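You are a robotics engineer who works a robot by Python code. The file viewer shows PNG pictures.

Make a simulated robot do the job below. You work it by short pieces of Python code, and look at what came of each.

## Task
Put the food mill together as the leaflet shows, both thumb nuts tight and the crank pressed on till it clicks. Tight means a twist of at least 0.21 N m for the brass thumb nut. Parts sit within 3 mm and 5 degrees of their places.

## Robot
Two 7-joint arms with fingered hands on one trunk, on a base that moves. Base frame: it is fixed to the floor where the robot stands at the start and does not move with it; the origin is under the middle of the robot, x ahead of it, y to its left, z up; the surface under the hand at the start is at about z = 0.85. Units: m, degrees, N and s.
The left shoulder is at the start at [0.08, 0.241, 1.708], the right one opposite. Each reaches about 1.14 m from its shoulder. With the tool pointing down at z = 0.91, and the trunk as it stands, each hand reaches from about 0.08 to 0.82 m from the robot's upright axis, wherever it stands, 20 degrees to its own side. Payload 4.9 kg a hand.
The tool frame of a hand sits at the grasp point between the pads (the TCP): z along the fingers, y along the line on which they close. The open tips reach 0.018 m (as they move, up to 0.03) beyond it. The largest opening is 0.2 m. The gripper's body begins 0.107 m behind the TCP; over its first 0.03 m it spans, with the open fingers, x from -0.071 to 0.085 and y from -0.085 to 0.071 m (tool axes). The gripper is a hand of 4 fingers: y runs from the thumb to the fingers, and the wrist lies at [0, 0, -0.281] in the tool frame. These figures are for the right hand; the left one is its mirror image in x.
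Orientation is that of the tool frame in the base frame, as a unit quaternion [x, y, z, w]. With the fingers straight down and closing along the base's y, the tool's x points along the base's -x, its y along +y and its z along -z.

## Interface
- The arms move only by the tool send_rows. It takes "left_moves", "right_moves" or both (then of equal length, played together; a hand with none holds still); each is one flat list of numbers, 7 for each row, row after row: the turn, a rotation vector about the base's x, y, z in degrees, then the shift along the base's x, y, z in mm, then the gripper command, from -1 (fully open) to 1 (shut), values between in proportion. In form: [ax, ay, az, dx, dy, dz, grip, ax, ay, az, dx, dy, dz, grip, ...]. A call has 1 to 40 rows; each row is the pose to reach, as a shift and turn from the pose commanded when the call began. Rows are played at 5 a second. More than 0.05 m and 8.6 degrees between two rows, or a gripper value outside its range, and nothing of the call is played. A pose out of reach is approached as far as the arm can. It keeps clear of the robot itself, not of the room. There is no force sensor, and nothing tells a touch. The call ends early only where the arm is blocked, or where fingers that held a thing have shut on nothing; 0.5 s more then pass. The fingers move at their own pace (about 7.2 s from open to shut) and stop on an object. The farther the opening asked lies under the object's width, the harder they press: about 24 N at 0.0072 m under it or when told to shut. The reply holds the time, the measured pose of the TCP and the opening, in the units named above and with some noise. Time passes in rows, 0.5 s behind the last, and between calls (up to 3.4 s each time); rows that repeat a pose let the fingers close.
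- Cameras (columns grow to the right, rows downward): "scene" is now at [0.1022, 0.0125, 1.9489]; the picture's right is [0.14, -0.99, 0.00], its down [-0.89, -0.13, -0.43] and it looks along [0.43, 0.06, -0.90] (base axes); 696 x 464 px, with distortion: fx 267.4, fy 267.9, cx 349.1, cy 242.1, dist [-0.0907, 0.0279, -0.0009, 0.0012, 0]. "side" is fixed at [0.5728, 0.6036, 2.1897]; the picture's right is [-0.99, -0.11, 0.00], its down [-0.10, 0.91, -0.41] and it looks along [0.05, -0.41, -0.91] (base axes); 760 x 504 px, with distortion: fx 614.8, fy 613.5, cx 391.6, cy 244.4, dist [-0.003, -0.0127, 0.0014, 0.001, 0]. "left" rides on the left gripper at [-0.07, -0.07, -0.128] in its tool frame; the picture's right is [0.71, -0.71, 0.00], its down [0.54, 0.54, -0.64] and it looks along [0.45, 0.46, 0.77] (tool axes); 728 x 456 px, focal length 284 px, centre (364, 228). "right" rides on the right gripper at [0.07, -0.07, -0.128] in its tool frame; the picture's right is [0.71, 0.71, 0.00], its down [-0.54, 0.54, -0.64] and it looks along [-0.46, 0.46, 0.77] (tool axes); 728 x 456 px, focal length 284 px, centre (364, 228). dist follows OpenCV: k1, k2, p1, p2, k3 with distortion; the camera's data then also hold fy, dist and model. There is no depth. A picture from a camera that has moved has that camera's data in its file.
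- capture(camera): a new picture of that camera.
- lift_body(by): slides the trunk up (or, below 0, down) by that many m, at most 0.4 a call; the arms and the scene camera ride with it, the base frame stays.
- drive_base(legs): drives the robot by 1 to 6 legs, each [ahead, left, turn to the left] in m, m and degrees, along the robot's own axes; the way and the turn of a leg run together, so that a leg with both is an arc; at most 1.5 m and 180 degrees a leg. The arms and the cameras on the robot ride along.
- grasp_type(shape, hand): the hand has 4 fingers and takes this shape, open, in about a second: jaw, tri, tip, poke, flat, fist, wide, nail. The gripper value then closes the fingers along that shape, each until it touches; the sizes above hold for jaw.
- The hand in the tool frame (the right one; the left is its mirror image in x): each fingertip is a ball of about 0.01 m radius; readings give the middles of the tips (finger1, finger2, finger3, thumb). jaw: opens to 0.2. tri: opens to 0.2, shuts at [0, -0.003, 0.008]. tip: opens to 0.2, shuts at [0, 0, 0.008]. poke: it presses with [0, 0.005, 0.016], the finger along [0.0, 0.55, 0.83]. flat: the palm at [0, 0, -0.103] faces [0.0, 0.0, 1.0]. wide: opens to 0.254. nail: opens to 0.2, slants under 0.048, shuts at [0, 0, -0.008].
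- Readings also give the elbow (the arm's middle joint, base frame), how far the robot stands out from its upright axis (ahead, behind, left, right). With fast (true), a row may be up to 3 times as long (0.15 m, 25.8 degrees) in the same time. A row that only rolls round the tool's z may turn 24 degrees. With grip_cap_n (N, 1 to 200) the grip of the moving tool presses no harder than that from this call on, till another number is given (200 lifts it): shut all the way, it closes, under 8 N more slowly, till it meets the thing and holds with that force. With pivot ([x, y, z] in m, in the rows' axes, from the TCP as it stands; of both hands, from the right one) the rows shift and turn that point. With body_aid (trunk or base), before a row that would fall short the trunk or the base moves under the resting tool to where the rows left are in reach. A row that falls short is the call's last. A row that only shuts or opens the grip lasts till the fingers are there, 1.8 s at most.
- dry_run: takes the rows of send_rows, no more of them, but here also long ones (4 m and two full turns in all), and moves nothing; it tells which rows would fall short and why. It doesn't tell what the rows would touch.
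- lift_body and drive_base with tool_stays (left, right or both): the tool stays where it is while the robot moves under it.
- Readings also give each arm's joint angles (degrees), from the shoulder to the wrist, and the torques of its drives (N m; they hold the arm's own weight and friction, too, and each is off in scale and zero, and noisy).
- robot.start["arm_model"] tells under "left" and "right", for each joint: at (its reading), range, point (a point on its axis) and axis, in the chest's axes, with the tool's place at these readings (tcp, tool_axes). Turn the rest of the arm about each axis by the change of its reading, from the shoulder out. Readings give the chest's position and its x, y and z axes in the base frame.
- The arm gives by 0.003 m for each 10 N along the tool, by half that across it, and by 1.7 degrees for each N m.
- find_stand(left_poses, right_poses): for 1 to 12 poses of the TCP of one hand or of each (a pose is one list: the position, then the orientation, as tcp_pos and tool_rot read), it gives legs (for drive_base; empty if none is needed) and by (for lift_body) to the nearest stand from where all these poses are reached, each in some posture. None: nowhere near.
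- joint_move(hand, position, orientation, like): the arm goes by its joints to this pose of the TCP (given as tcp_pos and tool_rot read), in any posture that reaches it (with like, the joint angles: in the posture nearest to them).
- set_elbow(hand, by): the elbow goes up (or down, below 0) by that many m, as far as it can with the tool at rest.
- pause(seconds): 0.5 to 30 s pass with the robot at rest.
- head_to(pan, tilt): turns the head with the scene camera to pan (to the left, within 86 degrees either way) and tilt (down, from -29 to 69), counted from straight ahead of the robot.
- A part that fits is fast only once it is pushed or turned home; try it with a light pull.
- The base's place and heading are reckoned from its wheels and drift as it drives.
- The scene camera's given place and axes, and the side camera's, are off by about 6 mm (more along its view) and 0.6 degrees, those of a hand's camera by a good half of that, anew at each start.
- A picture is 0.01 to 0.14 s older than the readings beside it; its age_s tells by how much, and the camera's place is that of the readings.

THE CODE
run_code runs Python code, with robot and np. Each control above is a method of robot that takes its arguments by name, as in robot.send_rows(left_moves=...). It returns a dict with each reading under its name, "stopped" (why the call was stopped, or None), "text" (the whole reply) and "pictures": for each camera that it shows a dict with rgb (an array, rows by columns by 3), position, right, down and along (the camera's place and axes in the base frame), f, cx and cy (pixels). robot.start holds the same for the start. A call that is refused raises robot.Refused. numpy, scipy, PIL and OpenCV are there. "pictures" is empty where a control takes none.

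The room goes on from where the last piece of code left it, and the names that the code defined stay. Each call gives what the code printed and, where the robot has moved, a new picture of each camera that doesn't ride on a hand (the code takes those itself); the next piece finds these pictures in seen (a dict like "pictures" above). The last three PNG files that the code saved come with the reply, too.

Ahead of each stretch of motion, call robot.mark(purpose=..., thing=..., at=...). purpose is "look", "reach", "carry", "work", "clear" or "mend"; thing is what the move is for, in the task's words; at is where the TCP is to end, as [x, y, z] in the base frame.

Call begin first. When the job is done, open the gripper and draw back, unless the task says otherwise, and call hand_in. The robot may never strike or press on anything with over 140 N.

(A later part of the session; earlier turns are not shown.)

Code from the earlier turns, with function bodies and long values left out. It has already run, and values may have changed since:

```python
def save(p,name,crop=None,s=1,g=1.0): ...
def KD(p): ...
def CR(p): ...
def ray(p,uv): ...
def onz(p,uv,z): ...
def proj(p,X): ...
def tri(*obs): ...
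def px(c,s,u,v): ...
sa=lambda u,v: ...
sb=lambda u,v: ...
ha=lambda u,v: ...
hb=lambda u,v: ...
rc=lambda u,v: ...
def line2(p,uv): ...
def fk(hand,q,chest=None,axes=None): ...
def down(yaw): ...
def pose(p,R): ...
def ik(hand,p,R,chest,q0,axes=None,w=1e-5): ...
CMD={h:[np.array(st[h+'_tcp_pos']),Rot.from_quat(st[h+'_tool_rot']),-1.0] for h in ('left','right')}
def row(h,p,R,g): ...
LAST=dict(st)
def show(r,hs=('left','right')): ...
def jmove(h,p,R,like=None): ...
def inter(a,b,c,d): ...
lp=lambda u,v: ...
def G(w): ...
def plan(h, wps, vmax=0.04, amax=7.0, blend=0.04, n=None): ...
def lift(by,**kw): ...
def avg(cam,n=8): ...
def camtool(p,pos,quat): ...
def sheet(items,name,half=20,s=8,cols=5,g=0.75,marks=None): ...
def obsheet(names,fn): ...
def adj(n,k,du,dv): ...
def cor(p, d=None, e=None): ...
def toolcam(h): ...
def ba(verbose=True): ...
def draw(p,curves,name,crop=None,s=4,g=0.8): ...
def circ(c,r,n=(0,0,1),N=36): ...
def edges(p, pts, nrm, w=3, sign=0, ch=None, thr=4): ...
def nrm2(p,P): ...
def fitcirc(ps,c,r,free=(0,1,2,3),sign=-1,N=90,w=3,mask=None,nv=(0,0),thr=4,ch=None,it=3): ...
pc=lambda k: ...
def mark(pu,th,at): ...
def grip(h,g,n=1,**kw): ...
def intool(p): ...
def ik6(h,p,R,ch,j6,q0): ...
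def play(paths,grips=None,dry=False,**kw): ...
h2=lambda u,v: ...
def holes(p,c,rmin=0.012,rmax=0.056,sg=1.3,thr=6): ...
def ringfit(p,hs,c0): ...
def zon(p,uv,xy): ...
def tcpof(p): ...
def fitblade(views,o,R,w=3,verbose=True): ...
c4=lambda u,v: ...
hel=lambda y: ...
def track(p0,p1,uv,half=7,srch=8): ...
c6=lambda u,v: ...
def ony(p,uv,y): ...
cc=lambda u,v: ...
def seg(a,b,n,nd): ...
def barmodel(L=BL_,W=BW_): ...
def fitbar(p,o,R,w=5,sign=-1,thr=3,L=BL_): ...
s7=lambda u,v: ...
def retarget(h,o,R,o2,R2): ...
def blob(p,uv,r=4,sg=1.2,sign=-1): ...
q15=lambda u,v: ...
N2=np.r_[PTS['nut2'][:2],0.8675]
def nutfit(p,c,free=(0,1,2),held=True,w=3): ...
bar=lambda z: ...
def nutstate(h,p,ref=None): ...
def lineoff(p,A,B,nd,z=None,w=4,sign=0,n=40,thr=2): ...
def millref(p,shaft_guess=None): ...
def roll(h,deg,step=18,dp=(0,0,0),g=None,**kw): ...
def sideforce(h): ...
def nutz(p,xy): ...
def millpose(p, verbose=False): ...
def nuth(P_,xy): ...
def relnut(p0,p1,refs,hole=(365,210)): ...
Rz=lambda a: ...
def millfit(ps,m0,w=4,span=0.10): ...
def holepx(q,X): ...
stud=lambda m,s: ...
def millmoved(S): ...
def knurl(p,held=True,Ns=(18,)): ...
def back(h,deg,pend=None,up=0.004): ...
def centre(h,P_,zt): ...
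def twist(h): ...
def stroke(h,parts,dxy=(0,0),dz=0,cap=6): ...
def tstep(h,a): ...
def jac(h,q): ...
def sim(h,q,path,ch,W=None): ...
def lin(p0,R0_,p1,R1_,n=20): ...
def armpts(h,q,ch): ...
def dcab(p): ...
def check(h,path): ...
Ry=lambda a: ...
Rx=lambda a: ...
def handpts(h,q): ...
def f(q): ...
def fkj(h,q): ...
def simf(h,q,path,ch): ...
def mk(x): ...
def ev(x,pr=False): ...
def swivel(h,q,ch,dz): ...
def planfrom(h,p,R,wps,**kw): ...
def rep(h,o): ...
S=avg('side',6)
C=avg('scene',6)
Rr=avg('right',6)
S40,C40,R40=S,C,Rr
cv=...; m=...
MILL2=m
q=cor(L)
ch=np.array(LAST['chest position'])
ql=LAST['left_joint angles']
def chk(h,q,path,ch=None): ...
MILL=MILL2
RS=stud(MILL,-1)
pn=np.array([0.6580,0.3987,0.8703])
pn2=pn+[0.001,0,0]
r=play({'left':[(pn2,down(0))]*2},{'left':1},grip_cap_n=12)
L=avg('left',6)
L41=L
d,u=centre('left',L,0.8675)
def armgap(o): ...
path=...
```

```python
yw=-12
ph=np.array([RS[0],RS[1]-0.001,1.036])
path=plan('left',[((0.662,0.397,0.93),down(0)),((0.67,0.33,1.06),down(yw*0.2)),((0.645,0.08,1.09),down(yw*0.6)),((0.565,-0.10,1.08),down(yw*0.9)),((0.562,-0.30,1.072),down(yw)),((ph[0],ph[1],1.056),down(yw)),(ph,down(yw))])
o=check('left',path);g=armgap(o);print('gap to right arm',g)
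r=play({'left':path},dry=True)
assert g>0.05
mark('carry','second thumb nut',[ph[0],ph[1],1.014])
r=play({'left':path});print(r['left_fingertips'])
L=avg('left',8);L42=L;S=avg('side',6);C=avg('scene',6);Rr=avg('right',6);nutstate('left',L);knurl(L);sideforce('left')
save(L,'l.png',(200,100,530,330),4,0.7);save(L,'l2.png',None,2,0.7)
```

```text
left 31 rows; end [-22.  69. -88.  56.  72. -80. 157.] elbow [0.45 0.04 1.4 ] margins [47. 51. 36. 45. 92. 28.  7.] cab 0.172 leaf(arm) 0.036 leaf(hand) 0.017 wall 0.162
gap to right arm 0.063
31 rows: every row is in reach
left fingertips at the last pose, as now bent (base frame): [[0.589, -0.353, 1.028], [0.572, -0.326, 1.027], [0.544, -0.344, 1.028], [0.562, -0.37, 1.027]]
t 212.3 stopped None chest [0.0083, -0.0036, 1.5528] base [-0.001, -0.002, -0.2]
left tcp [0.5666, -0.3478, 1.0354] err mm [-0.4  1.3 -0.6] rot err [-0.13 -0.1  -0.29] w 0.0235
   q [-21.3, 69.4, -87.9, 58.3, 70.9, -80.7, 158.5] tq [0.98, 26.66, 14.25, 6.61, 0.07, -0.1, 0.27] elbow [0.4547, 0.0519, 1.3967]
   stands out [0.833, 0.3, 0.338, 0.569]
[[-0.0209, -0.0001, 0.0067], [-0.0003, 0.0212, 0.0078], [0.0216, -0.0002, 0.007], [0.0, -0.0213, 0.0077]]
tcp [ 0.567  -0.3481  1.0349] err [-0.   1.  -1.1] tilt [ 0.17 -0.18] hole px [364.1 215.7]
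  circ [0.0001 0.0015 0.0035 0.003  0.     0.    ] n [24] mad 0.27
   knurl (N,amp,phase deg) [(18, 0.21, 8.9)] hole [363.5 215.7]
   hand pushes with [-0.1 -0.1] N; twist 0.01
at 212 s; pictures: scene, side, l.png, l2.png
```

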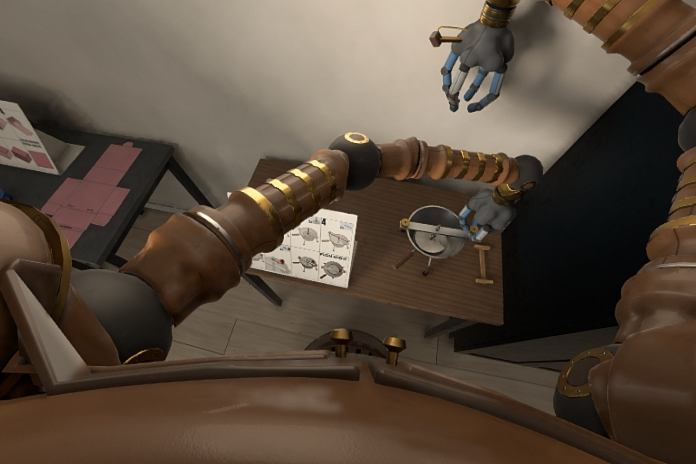

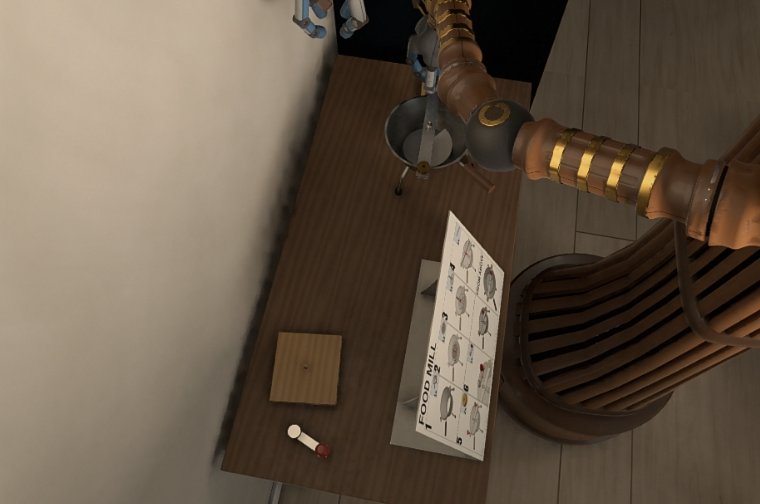

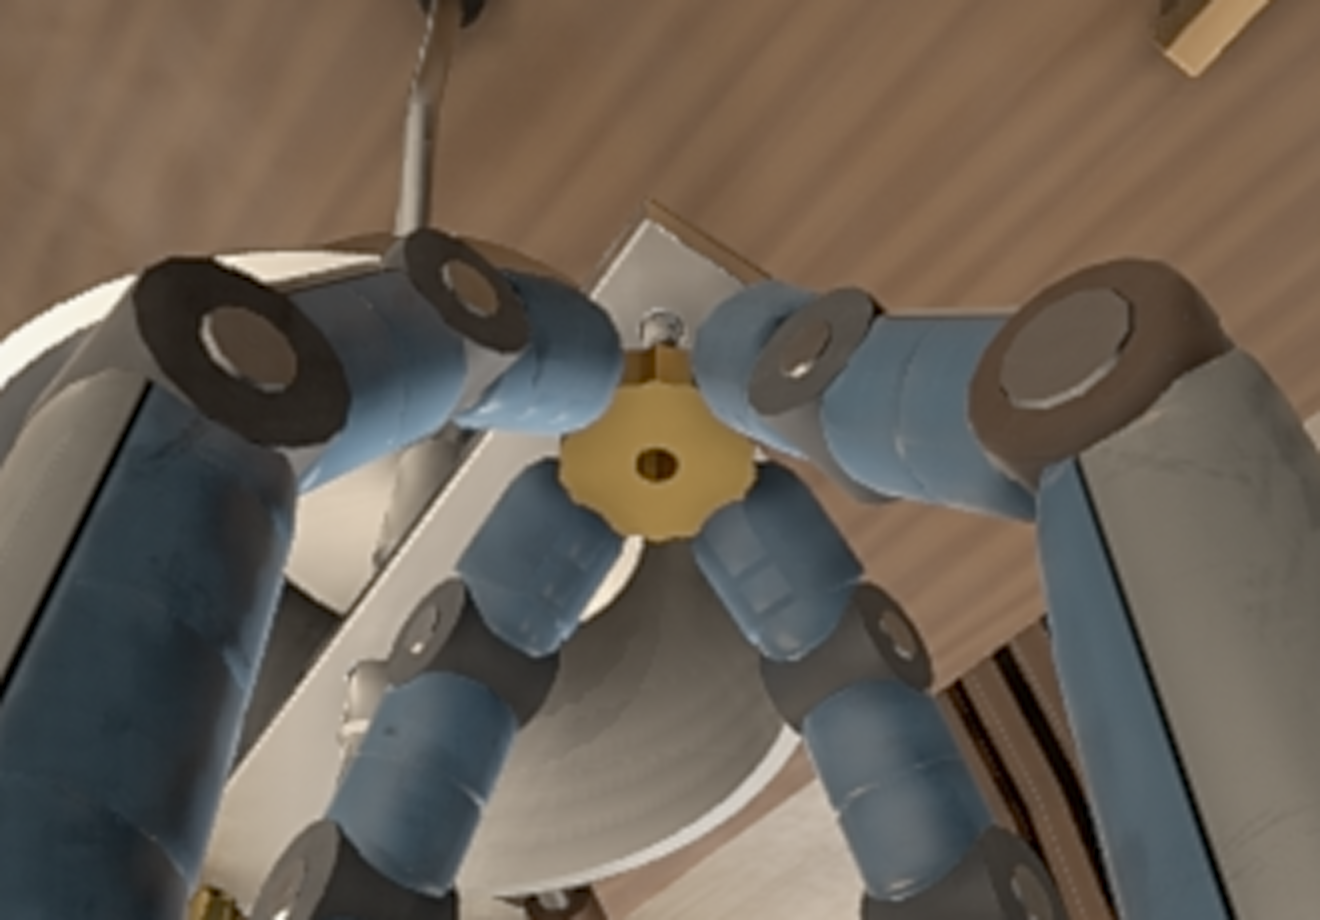

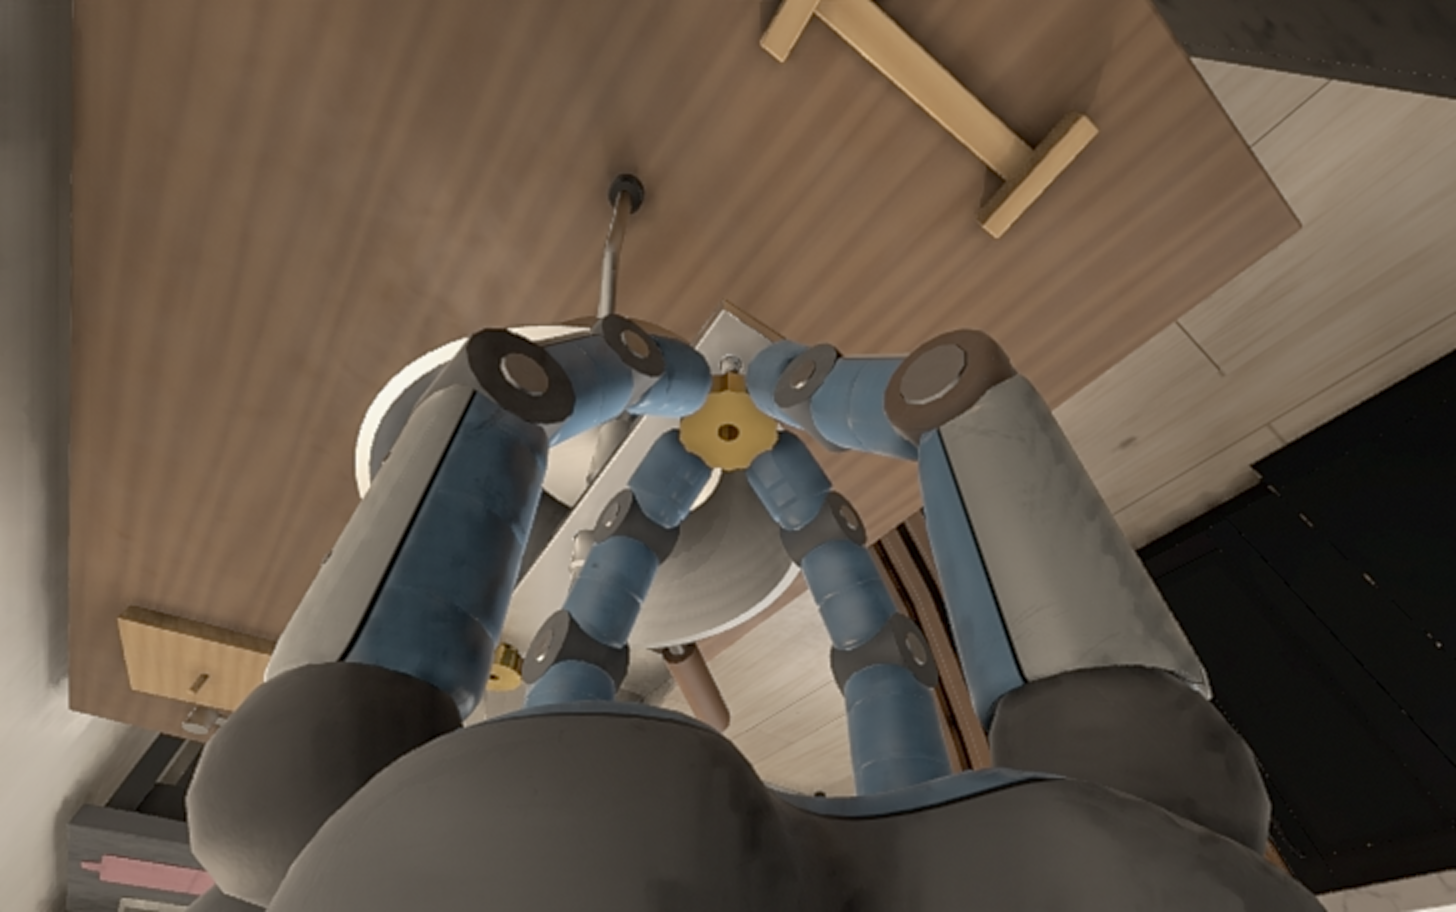

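```python
q=cor(L);tp,tR=tcpof(L)
uh=px((200,100,530,330),4,662,328);print('stud base',onz(q,uh,0.9937),'RS',RS)
u=holepx(q,tp+[0,0,-0.0035])
for zt in (0.002,0.003,0.004): print(zt,onz(q,u,tp[2]-zt))
cN=onz(q,u,tp[2]-0.003)
draw(L,[circ(cN,0.015,N=36),circ(cN,0.003,N=12),(circ(cN-[0,0,0.016],0.015,N=36),(255,0,0)),(circ([*RS,0.9937],0.0037,N=14),(0,255,255))],'l.png',(325,165,405,245),12,0.7)
tp1,_=tcpof(L41);c1=onz(cor(L41),(363.87,214.93),tp1[2]-0.003)
draw(L41,[circ(c1,0.015,N=36),circ(c1,0.003,N=12),(circ(c1-[0,0,0.016],0.015,N=36),(255,0,0))],'l0.png',(325,165,405,245),12,0.7)
draw(C,[circ(cN,0.015,N=12),(circ([*RS,1.005],0.003,N=4),(0,255,255))],'c.png',(440,200,510,255),14,0.7)
```

```text
stud base [ 0.5674 -0.3483  0.9937] RS [ 0.567  -0.3481]
  circ [ 0.5672 -0.3466  1.0314  0.003   0.      0.    ] n [24] mad 0.3
0.002 [ 0.5678 -0.3475  1.0329]
0.003 [ 0.5674 -0.3469  1.0319]
0.004 [ 0.567  -0.3462  1.0309]
at 212 s; pictures: l.png, l0.png, c.png
```

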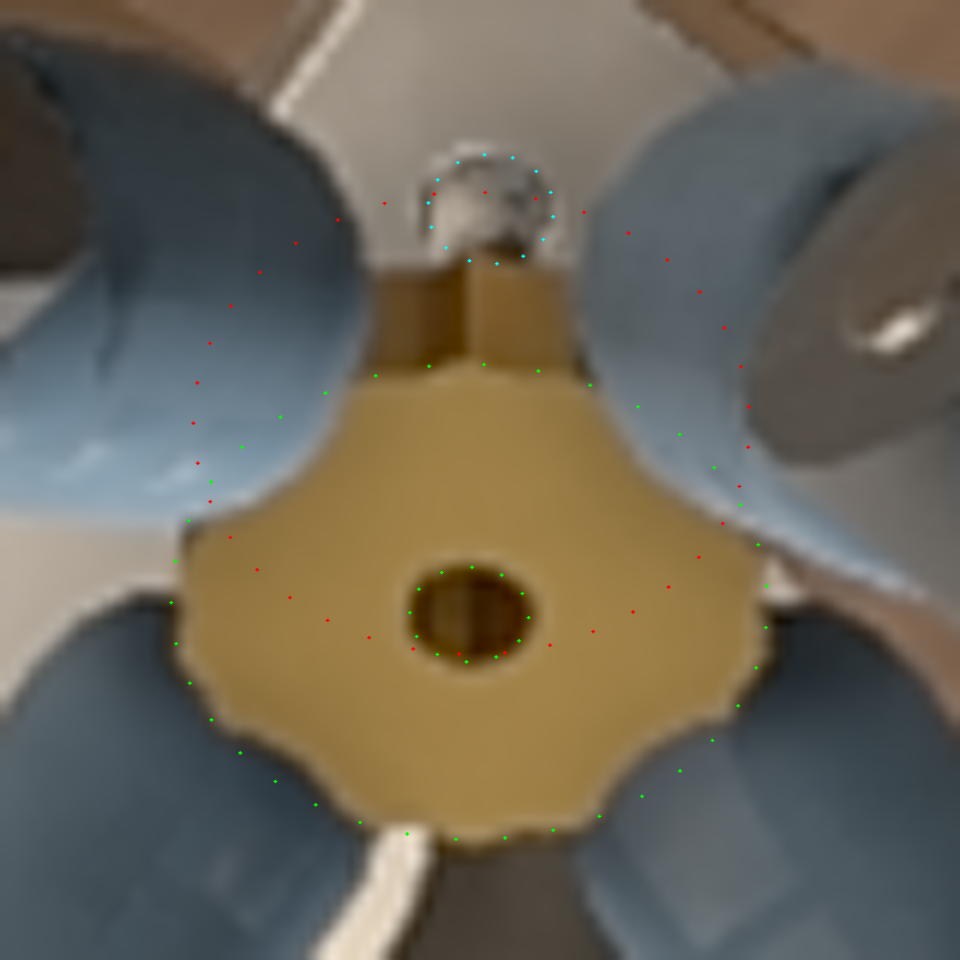

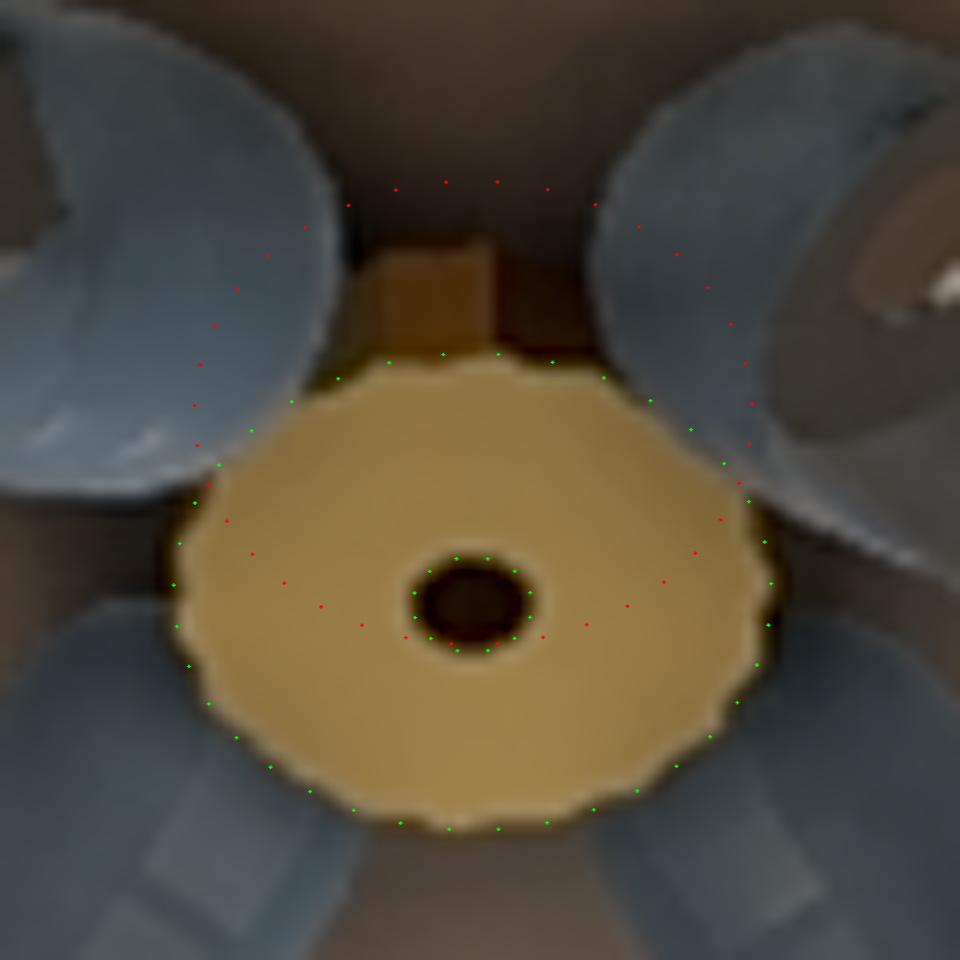

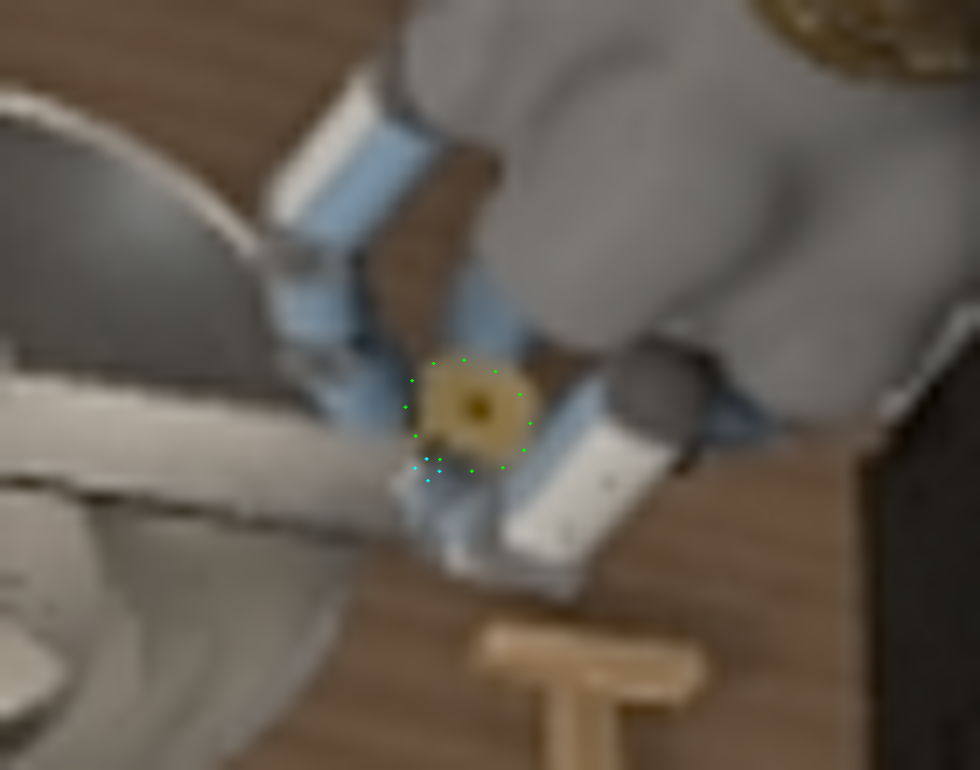

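```python
h='left';Rl=CMD[h][1];pa=CMD[h][0]+[-0.0002,-0.0011,0]
TQh=np.array(LAST['left_joint torques'])
path=[(np.r_[pa[:2],z],Rl) for z in (1.033,1.029,1.025,1.021,1.018,1.0160,1.0148)]
r=play({h:path});print(r['left_fingertips']);sideforce(h)
L=avg('left',8);L43=L;nutstate(h,L);knurl(L);S=avg('side',4)
print('foot shift',np.subtract(track(S40,S,(399,191),6,8),(399,191)).round(1),'nut1',np.subtract(track(S40,S,(423,166),6,8),(423,166)).round(1))
draw(L,[(circ([*RS,0.9937],0.0037,N=14),(0,255,255))]+cv,'l.png',(265,130,465,300),6,0.7)
```

```text
t 213.9 stopped None chest [0.0082, -0.0043, 1.5522] base [-0.001, -0.002, -0.2]
left tcp [0.5671, -0.3485, 1.0147] err mm [ 0.3  1.7 -0.1] rot err [ 0.    0.   -0.29] w 0.0235
   q [-22.4, 68.1, -87.8, 55.8, 70.1, -79.4, 157.3] tq [-0.16, 26.91, 14.08, 6.75, -0.14, 0.61, 0.28] elbow [0.4493, 0.0423, 1.3904]
   stands out [0.833, 0.3, 0.34, 0.569]
[[-0.0209, -0.0001, 0.0067], [-0.0003, 0.0212, 0.0078], [0.0216, -0.0002, 0.007], [-0.0005, -0.0212, 0.0083]]
   hand pushes with [ 1.1 -2.4] N; twist 0.02
tcp [ 0.5668 -0.3484  1.0146] err [-0.1  1.8 -0.2] tilt [ 0.05 -0.1 ] hole px [364.4 216.5]
  circ [0.0007 0.0019 0.0035 0.003  0.     0.    ] n [24] mad 0.27
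   knurl (N,amp,phase deg) [(18, 0.18, 8.7)] hole [363.8 216.6]
foot shift [0. 0.] nut1 [-0.1 -0.3]
at 214 s; pictures: scene, side, l.png
```

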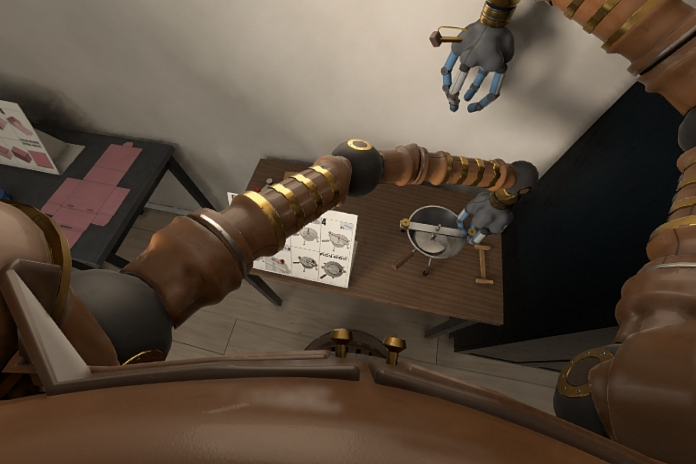

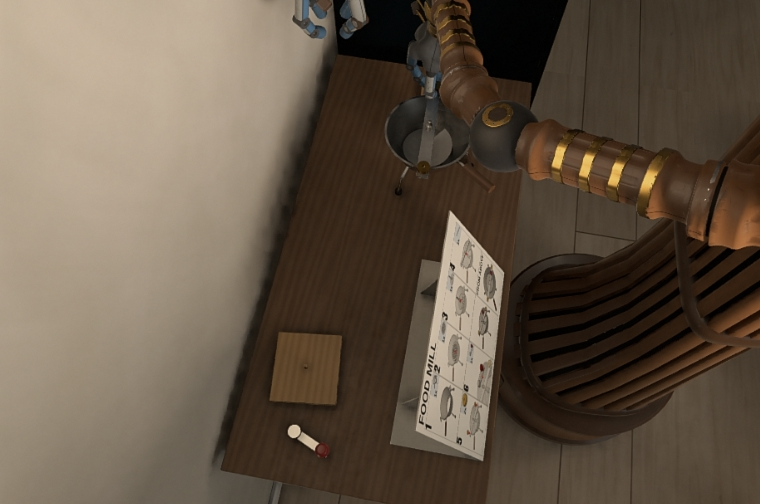

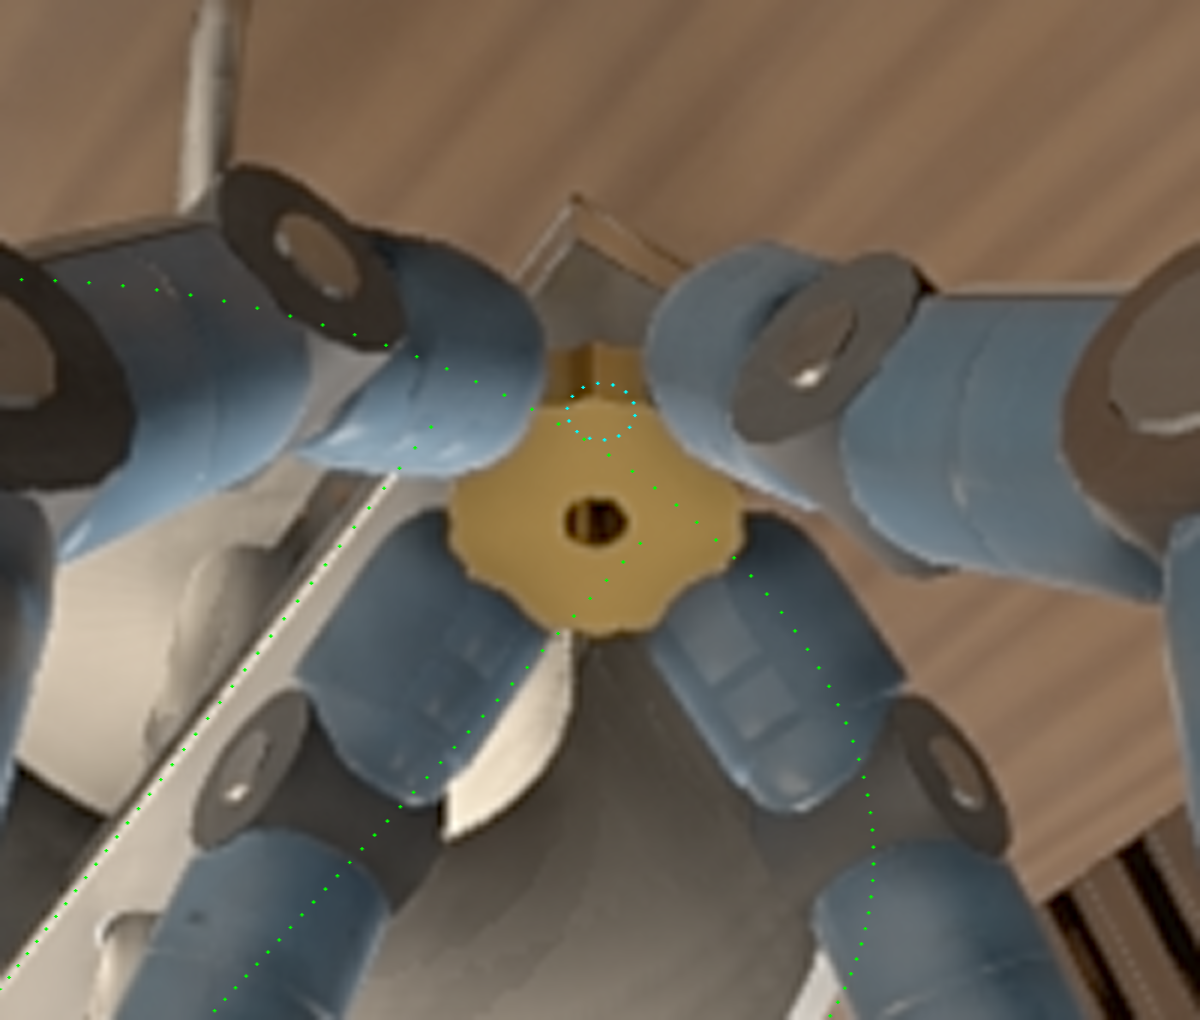

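```python
RS2=np.array([0.5674,-0.3483])
def nutz(P_):
    q=cor(P_);tp,tR=tcpof(P_);u=holepx(q,[*RS2,1.012]);z=zon(q,u,RS2);print('   nut top z',z,'tcp',tp);return z
nutz(L43)
q=cor(L43);tp,_=tcpof(L43)
for LL in (L41,L42,L43):
    t=intool(LL);u=holepx(t,[0,0,0.003]);print(zon(t,u,np.zeros(2)))
```

```text
  circ [ 0.5669 -0.3469  1.012   0.003   0.      0.    ] n [24] mad 0.25
   nut top z [ 0.5677 -0.3481  1.0138] tcp [ 0.5668 -0.3484  1.0146]
  circ [-0.0005  0.0007  0.003   0.003   0.      0.    ] n [24] mad 0.1
[-0.0006  0.0006  0.0028]
  circ [0.0001 0.0012 0.003  0.003  0.     0.    ] n [24] mad 0.3
[-0.0006  0.0006  0.0018]
  circ [0.0004 0.0017 0.003  0.003  0.     0.    ] n [24] mad 0.25
[-0.0007  0.0007  0.0011]
at 214 s; pictures: none, as the robot has not moved
```

```python
def millmoved(S):
    print('   mill px shift: nut1',np.subtract(track(S40,S,(423,166),6,8),(423,166)).round(1),'foot',np.subtract(track(S40,S,(399,191),6,8),(399,191)).round(1),'rim',np.subtract(track(S40,S,(402,102),6,8),(402,102)).round(1))
mark('work','second thumb nut',CMD[h][0])
r=roll(h,105,17,dp=(-0.0001,0.0005,-0.001));F=sideforce(h);L=avg(h,4);nutz(L);knurl(L);millmoved(avg('side',4))
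if np.linalg.norm(F)<3.5 and abs(twist(h))<0.09:
    r=roll(h,105,17,dp=(0,0,0));F=sideforce(h);L=avg(h,4);nutz(L);knurl(L);millmoved(avg('side',4))
save(L,'l.png',(265,130,465,300),6,0.7)
```

```text
t 215.8 stopped None chest [0.008, -0.004, 1.5518] base [-0.001, -0.002, -0.2]
left tcp [0.5672, -0.3477, 1.0151] err mm [0.5 2.  1.3] rot err [ 0.12 -0.2  -0.23] w 0.0235
   q [-22.5, 71.2, -94.0, 55.7, 76.0, -76.2, 53.5] tq [-0.26, 25.2, 13.76, 5.43, 0.24, 0.72, 0.26] elbow [0.4551, 0.0424, 1.4051]
   stands out [0.833, 0.3, 0.34, 0.569]
   hand pushes with [-0.3 -3.1] N; twist 0.0
  circ [ 0.5693 -0.3472  1.012   0.003   0.      0.    ] n [24] mad 0.2
   nut top z [ 0.5673 -0.3479  1.0147] tcp [ 0.5664 -0.3476  1.0161]
  circ [0.0013 0.0021 0.0035 0.003  0.     0.    ] n [24] mad 0.19
   knurl (N,amp,phase deg) [(18, 0.17, 7.0)] hole [364.2 217.3]
   mill px shift: nut1 [-0.1 -0.3] foot [0. 0.] rim [-0.5  0.1]
t 217.7 stopped None chest [0.0086, -0.0021, 1.553] base [-0.001, -0.002, -0.2]
left tcp [0.5678, -0.3492, 1.0157] err mm [1.1 0.5 1.9] rot err [ 0.36 -0.02 -0.09] w 0.0233
   q [-23.2, 73.6, -98.6, 54.9, 80.7, -73.8, -51.4] tq [-1.51, 25.32, 12.73, 2.98, 0.11, 0.34, 0.18] elbow [0.458, 0.0336, 1.4221]
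   stands out [0.833, 0.3, 0.34, 0.569]
   hand pushes with [-0.  -1.7] N; twist -0.08
  circ [ 0.5647 -0.3521  1.012   0.003   0.      0.    ] n [12] mad 0.8
   nut top z [ 0.5646 -0.3484  1.0168] tcp [ 0.5672 -0.349   1.0164]
  circ [-0.0002  0.0037  0.0035  0.003   0.      0.    ] n [8] mad 0.37
   knurl (N,amp,phase deg) [(18, 0.06, -0.4)] hole [360.7 217.4]
   mill px shift: nut1 [-0.1 -0.3] foot [0. 0.] rim [-0.4  0.2]
at 218 s; pictures: scene, side, l.png
```

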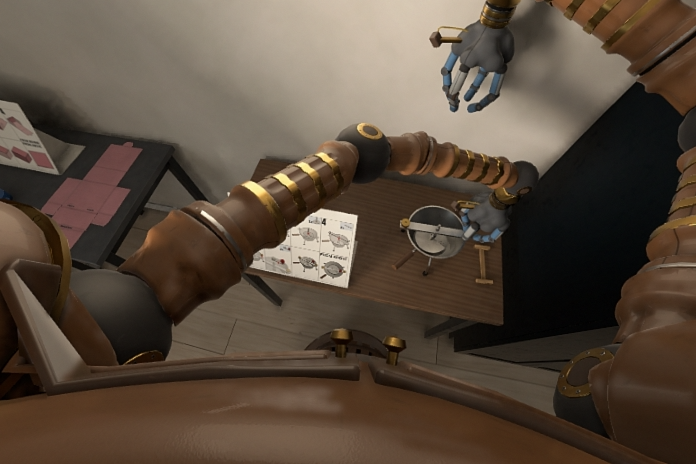

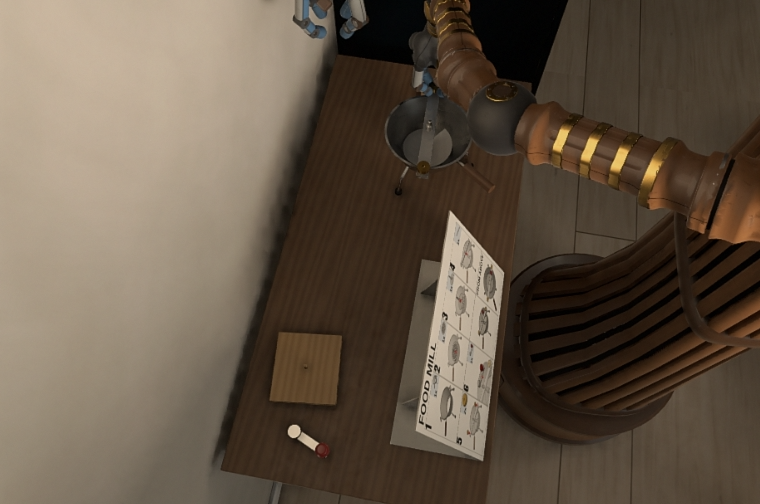

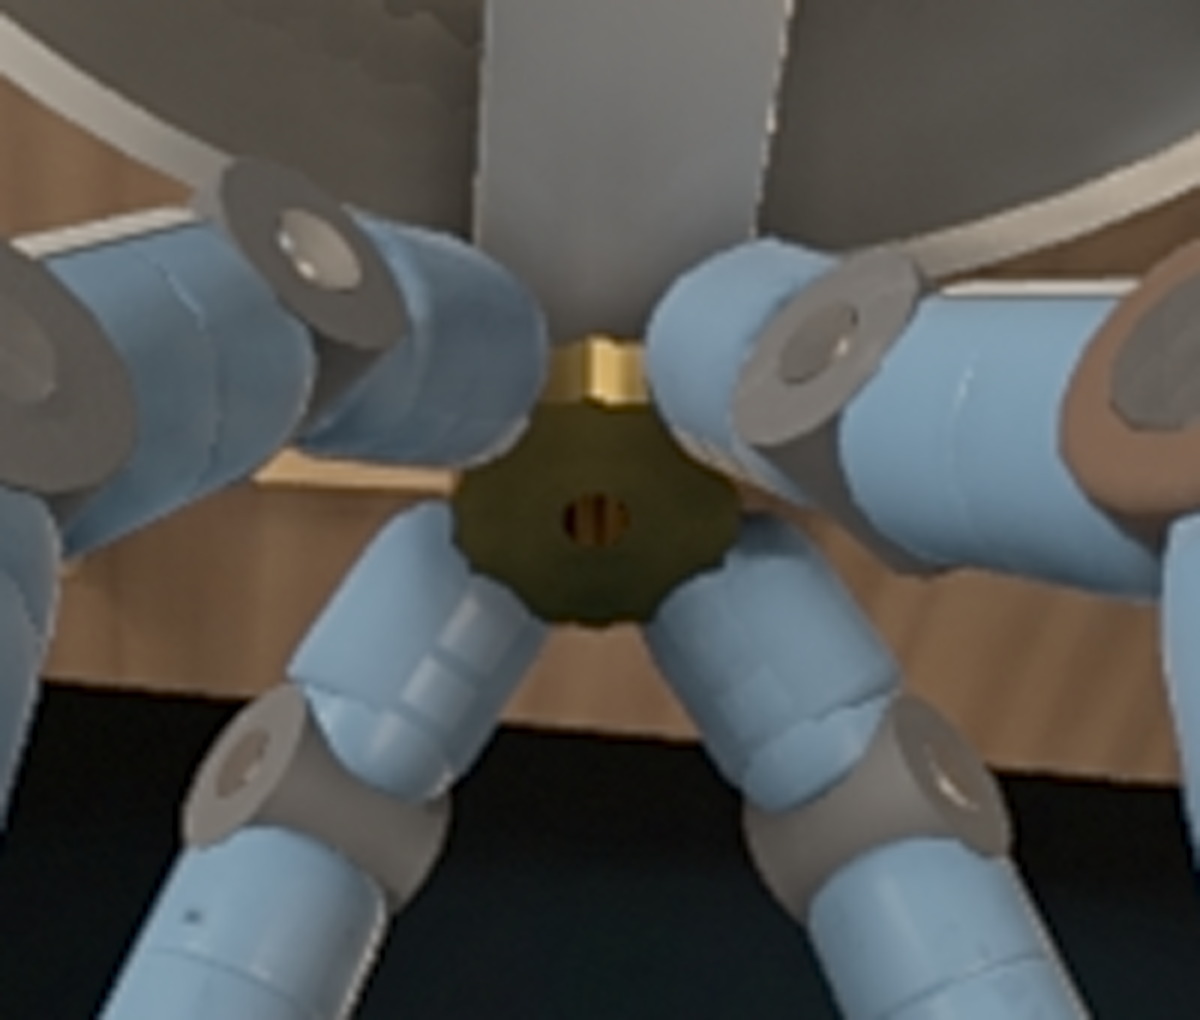

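```python
r=roll(h,105,17,dp=(0,0.0002,0));F=sideforce(h);L=avg(h,4);nutz(L);knurl(L);millmoved(avg('side',4));TOT=315
save(L,'l0.png',(265,130,465,300),4,0.7)
assert abs(twist(h))<0.12
pe=np.r_[CMD[h][0][:2],1.0155]
r=back(h,315,pe,up=0.005);print(r['left_fingertips']);sideforce(h)
L=avg(h,6);nutz(L);knurl(L,False);millmoved(avg('side',4))
save(L,'l.png',(265,130,465,300),6,0.7)
```

```text
t 219.6 stopped None chest [0.0084, -0.0037, 1.5526] base [-0.001, -0.002, -0.2]
left tcp [0.567, -0.3487, 1.0129] err mm [ 0.3  0.8 -0.9] rot err [-0.04 -0.25 -0.37] w 0.0235
   q [-23.1, 75.2, -101.9, 55.9, 83.5, -71.9, -155.7] tq [-0.07, 24.93, 13.53, 3.76, 0.34, -0.31, 0.23] elbow [0.4622, 0.0346, 1.4305]
   stands out [0.833, 0.3, 0.34, 0.569]
   hand pushes with [-1.2  0.5] N; twist -0.03
  circ [ 0.5654 -0.3471  1.012   0.003   0.      0.    ] n [24] mad 0.19
   nut top z [ 0.5676 -0.3476  1.0148] tcp [ 0.5654 -0.3482  1.0139]
  circ [0.0002 0.0018 0.0035 0.003  0.     0.    ] n [24] mad 0.28
   knurl (N,amp,phase deg) [(18, 0.17, 8.5)] hole [363.4 216. ]
   mill px shift: nut1 [-0.1 -0.3] foot [0. 0.] rim [-0.4  0.2]
t 224.6 stopped None chest [0.0083, -0.0038, 1.5526] base [-0.001, -0.002, -0.2]
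left tcp [0.5677, -0.3495, 1.0147] err mm [ 1.   0.  -0.8] rot err [ 0.13  0.1  -0.17] w 0.0409
   q [-22.6, 68.8, -89.1, 55.6, 71.4, -78.9, 157.7] tq [1.04, 27.0, 13.94, 6.11, -0.02, -0.03, 0.26] elbow [0.4483, 0.0421, 1.3941]
   stands out [0.833, 0.3, 0.339, 0.569]
[[-0.0307, 0.0005, 0.0082], [0.0001, 0.0288, 0.0083], [0.0294, 0.0003, 0.0075], [-0.0001, -0.0314, 0.0083]]
   hand pushes with [ 0.2 -0.3] N; twist 0.0
  circ [ 0.5654 -0.3465  1.012   0.003   0.      0.    ] n [24] mad 0.26
   nut top z [ 0.5668 -0.3487  1.0154] tcp [ 0.5654 -0.349   1.0161]
  circ [0.     0.0021 0.0035 0.003  0.     0.    ] n [24] mad 0.26
   knurl (N,amp,phase deg) [(18, 0.18, 3.8)] hole [362.8 216.2]
   mill px shift: nut1 [-0.1 -0.3] foot [0. 0.] rim [-0.5  0.2]
at 225 s; pictures: scene, side, l0.png, l.png
```

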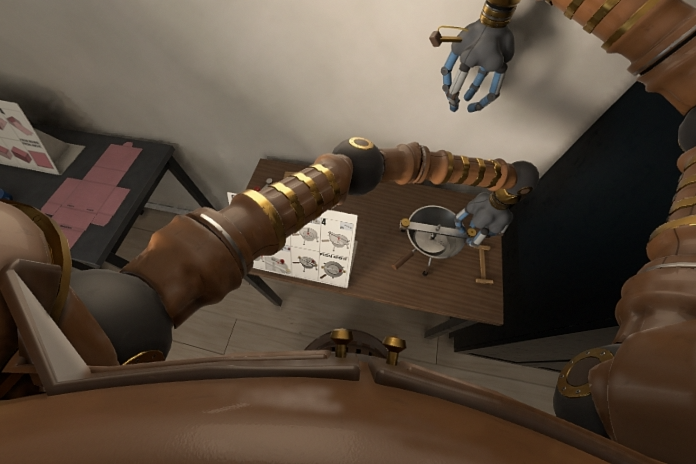

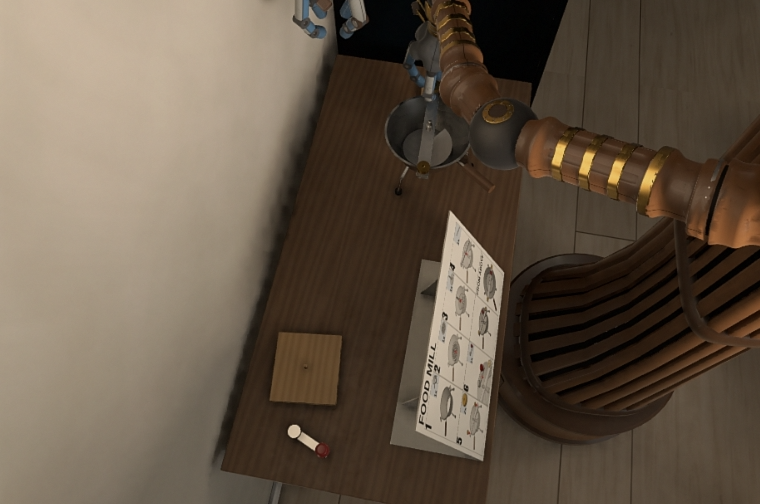

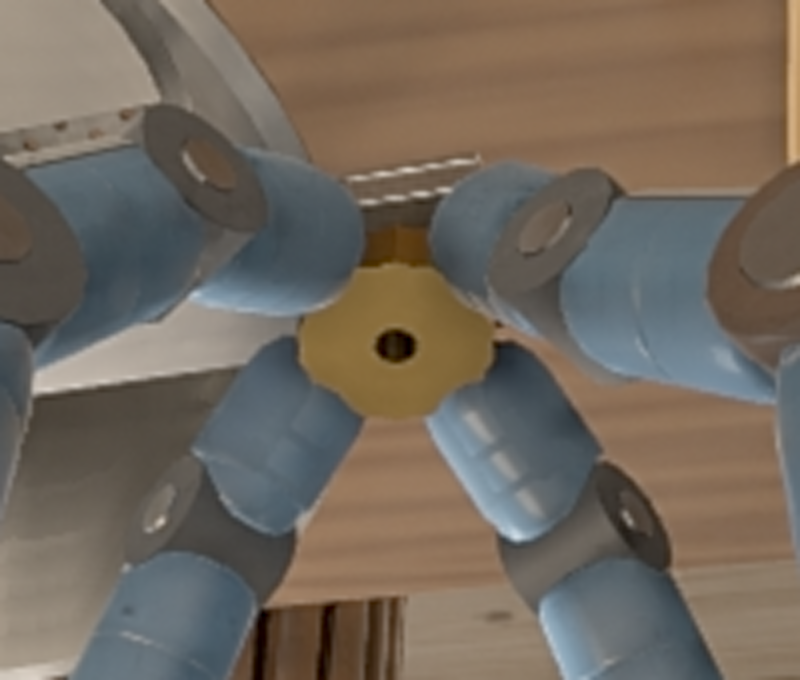

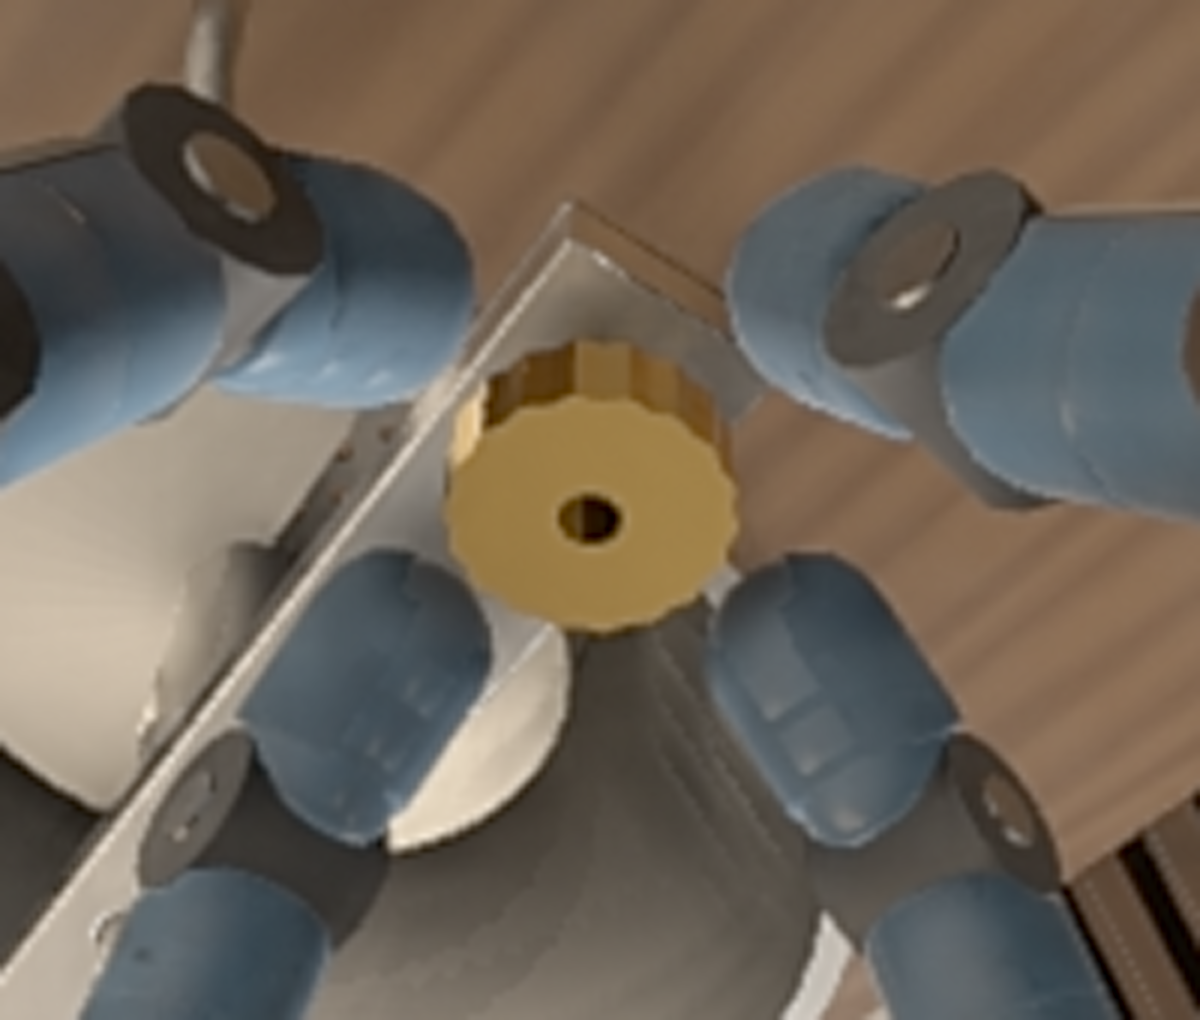

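```python
L44=L
def relz(P_):
    q=cor(P_);u=holepx(q,[*RS2,1.012]);c=track(L44,P_,(360,169),5,7);Xc=onz(q,c,0.9937);X0=onz(cor(L44),(360,169),0.9937)
    z=zon(q,u,RS2+(Xc-X0)[:2]);print('   corner px',np.round(c,1),'hole',u.round(1),'nut top (rel. bar)',z[2].round(4));return z[2]
relz(L43);relz(L44)
r=stroke(h,[315],(0.0001,0.0003),-0.0004);TOT+=315
assert abs(twist(h))<0.1
r=back(h,315,np.r_[CMD[h][0][:2],1.0153],up=0.004)
L=avg(h,6);relz(L);millmoved(avg('side',4))
save(L,'l.png',(265,130,465,300),5,0.7)
```

```text
circ [ 0.5669 -0.3469  1.012   0.003   0.      0.    ] n [24] mad 0.25
   corner px [352.6 161.6] hole [363.7 216.6] nut top (rel. bar) 1.0216
  circ [ 0.5654 -0.3465  1.012   0.003   0.      0.    ] n [24] mad 0.26
   corner px [360. 169.] hole [362.9 216.2] nut top (rel. bar) 1.0154
closed 0.0208
   hand pushes with [-0.2 -0.1] N; twist 0.1
  circ [0.0001 0.0022 0.0035 0.003  0.     0.    ] n [24] mad 0.2
   knurl (N,amp,phase deg) [(18, 0.17, 3.2)] hole [362.8 216.3]
t 230.4 stopped None chest [0.0083, -0.004, 1.554] base [-0.001, -0.002, -0.2]
left tcp [0.5674, -0.3489, 1.0145] err mm [ 0.6  0.3 -0.6] rot err [ 0.03 -0.11 -0.48] w 0.0214
   q [-23.2, 75.3, -102.1, 55.7, 83.8, -71.7, -155.9] tq [1.58, 28.13, 14.76, 0.82, 0.08, -0.72, 0.26] elbow [0.4599, 0.0355, 1.4342]
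   stands out [0.833, 0.3, 0.339, 0.569]
   hand pushes with [-0.5  2.1] N; twist 0.0
   mill px shift: nut1 [ 0.  -0.3] foot [ 0.  -0.4] rim [-0.4  0.2]
  circ [0.0003 0.0019 0.0035 0.003  0.     0.    ] n [24] mad 0.22
   knurl (N,amp,phase deg) [(18, 0.18, 0.8)] hole [363.3 216.2]
t 235.3 stopped None chest [0.008, -0.0039, 1.5542] base [-0.001, -0.002, -0.2]
left tcp [0.5661, -0.3494, 1.0154] err mm [-0.7 -0.2  0.1] rot err [ 0.1  -0.13 -0.17] w 0.0421
   q [-22.5, 68.4, -88.5, 55.6, 70.7, -79.0, 157.6] tq [2.11, 27.21, 13.76, 6.41, -0.03, 0.03, 0.25] elbow [0.4522, 0.0423, 1.392]
   stands out [0.833, 0.3, 0.339, 0.569]
  circ [ 0.5665 -0.3473  1.012   0.003   0.      0.    ] n [24] mad 0.18
   corner px [361.4 169.5] hole [364.5 215.8] nut top (rel. bar) 1.0144
   mill px shift: nut1 [-0.1 -0.3] foot [ 0.  -0.4] rim [-0.5  0.2]
at 235 s; pictures: scene, side, l.png
```

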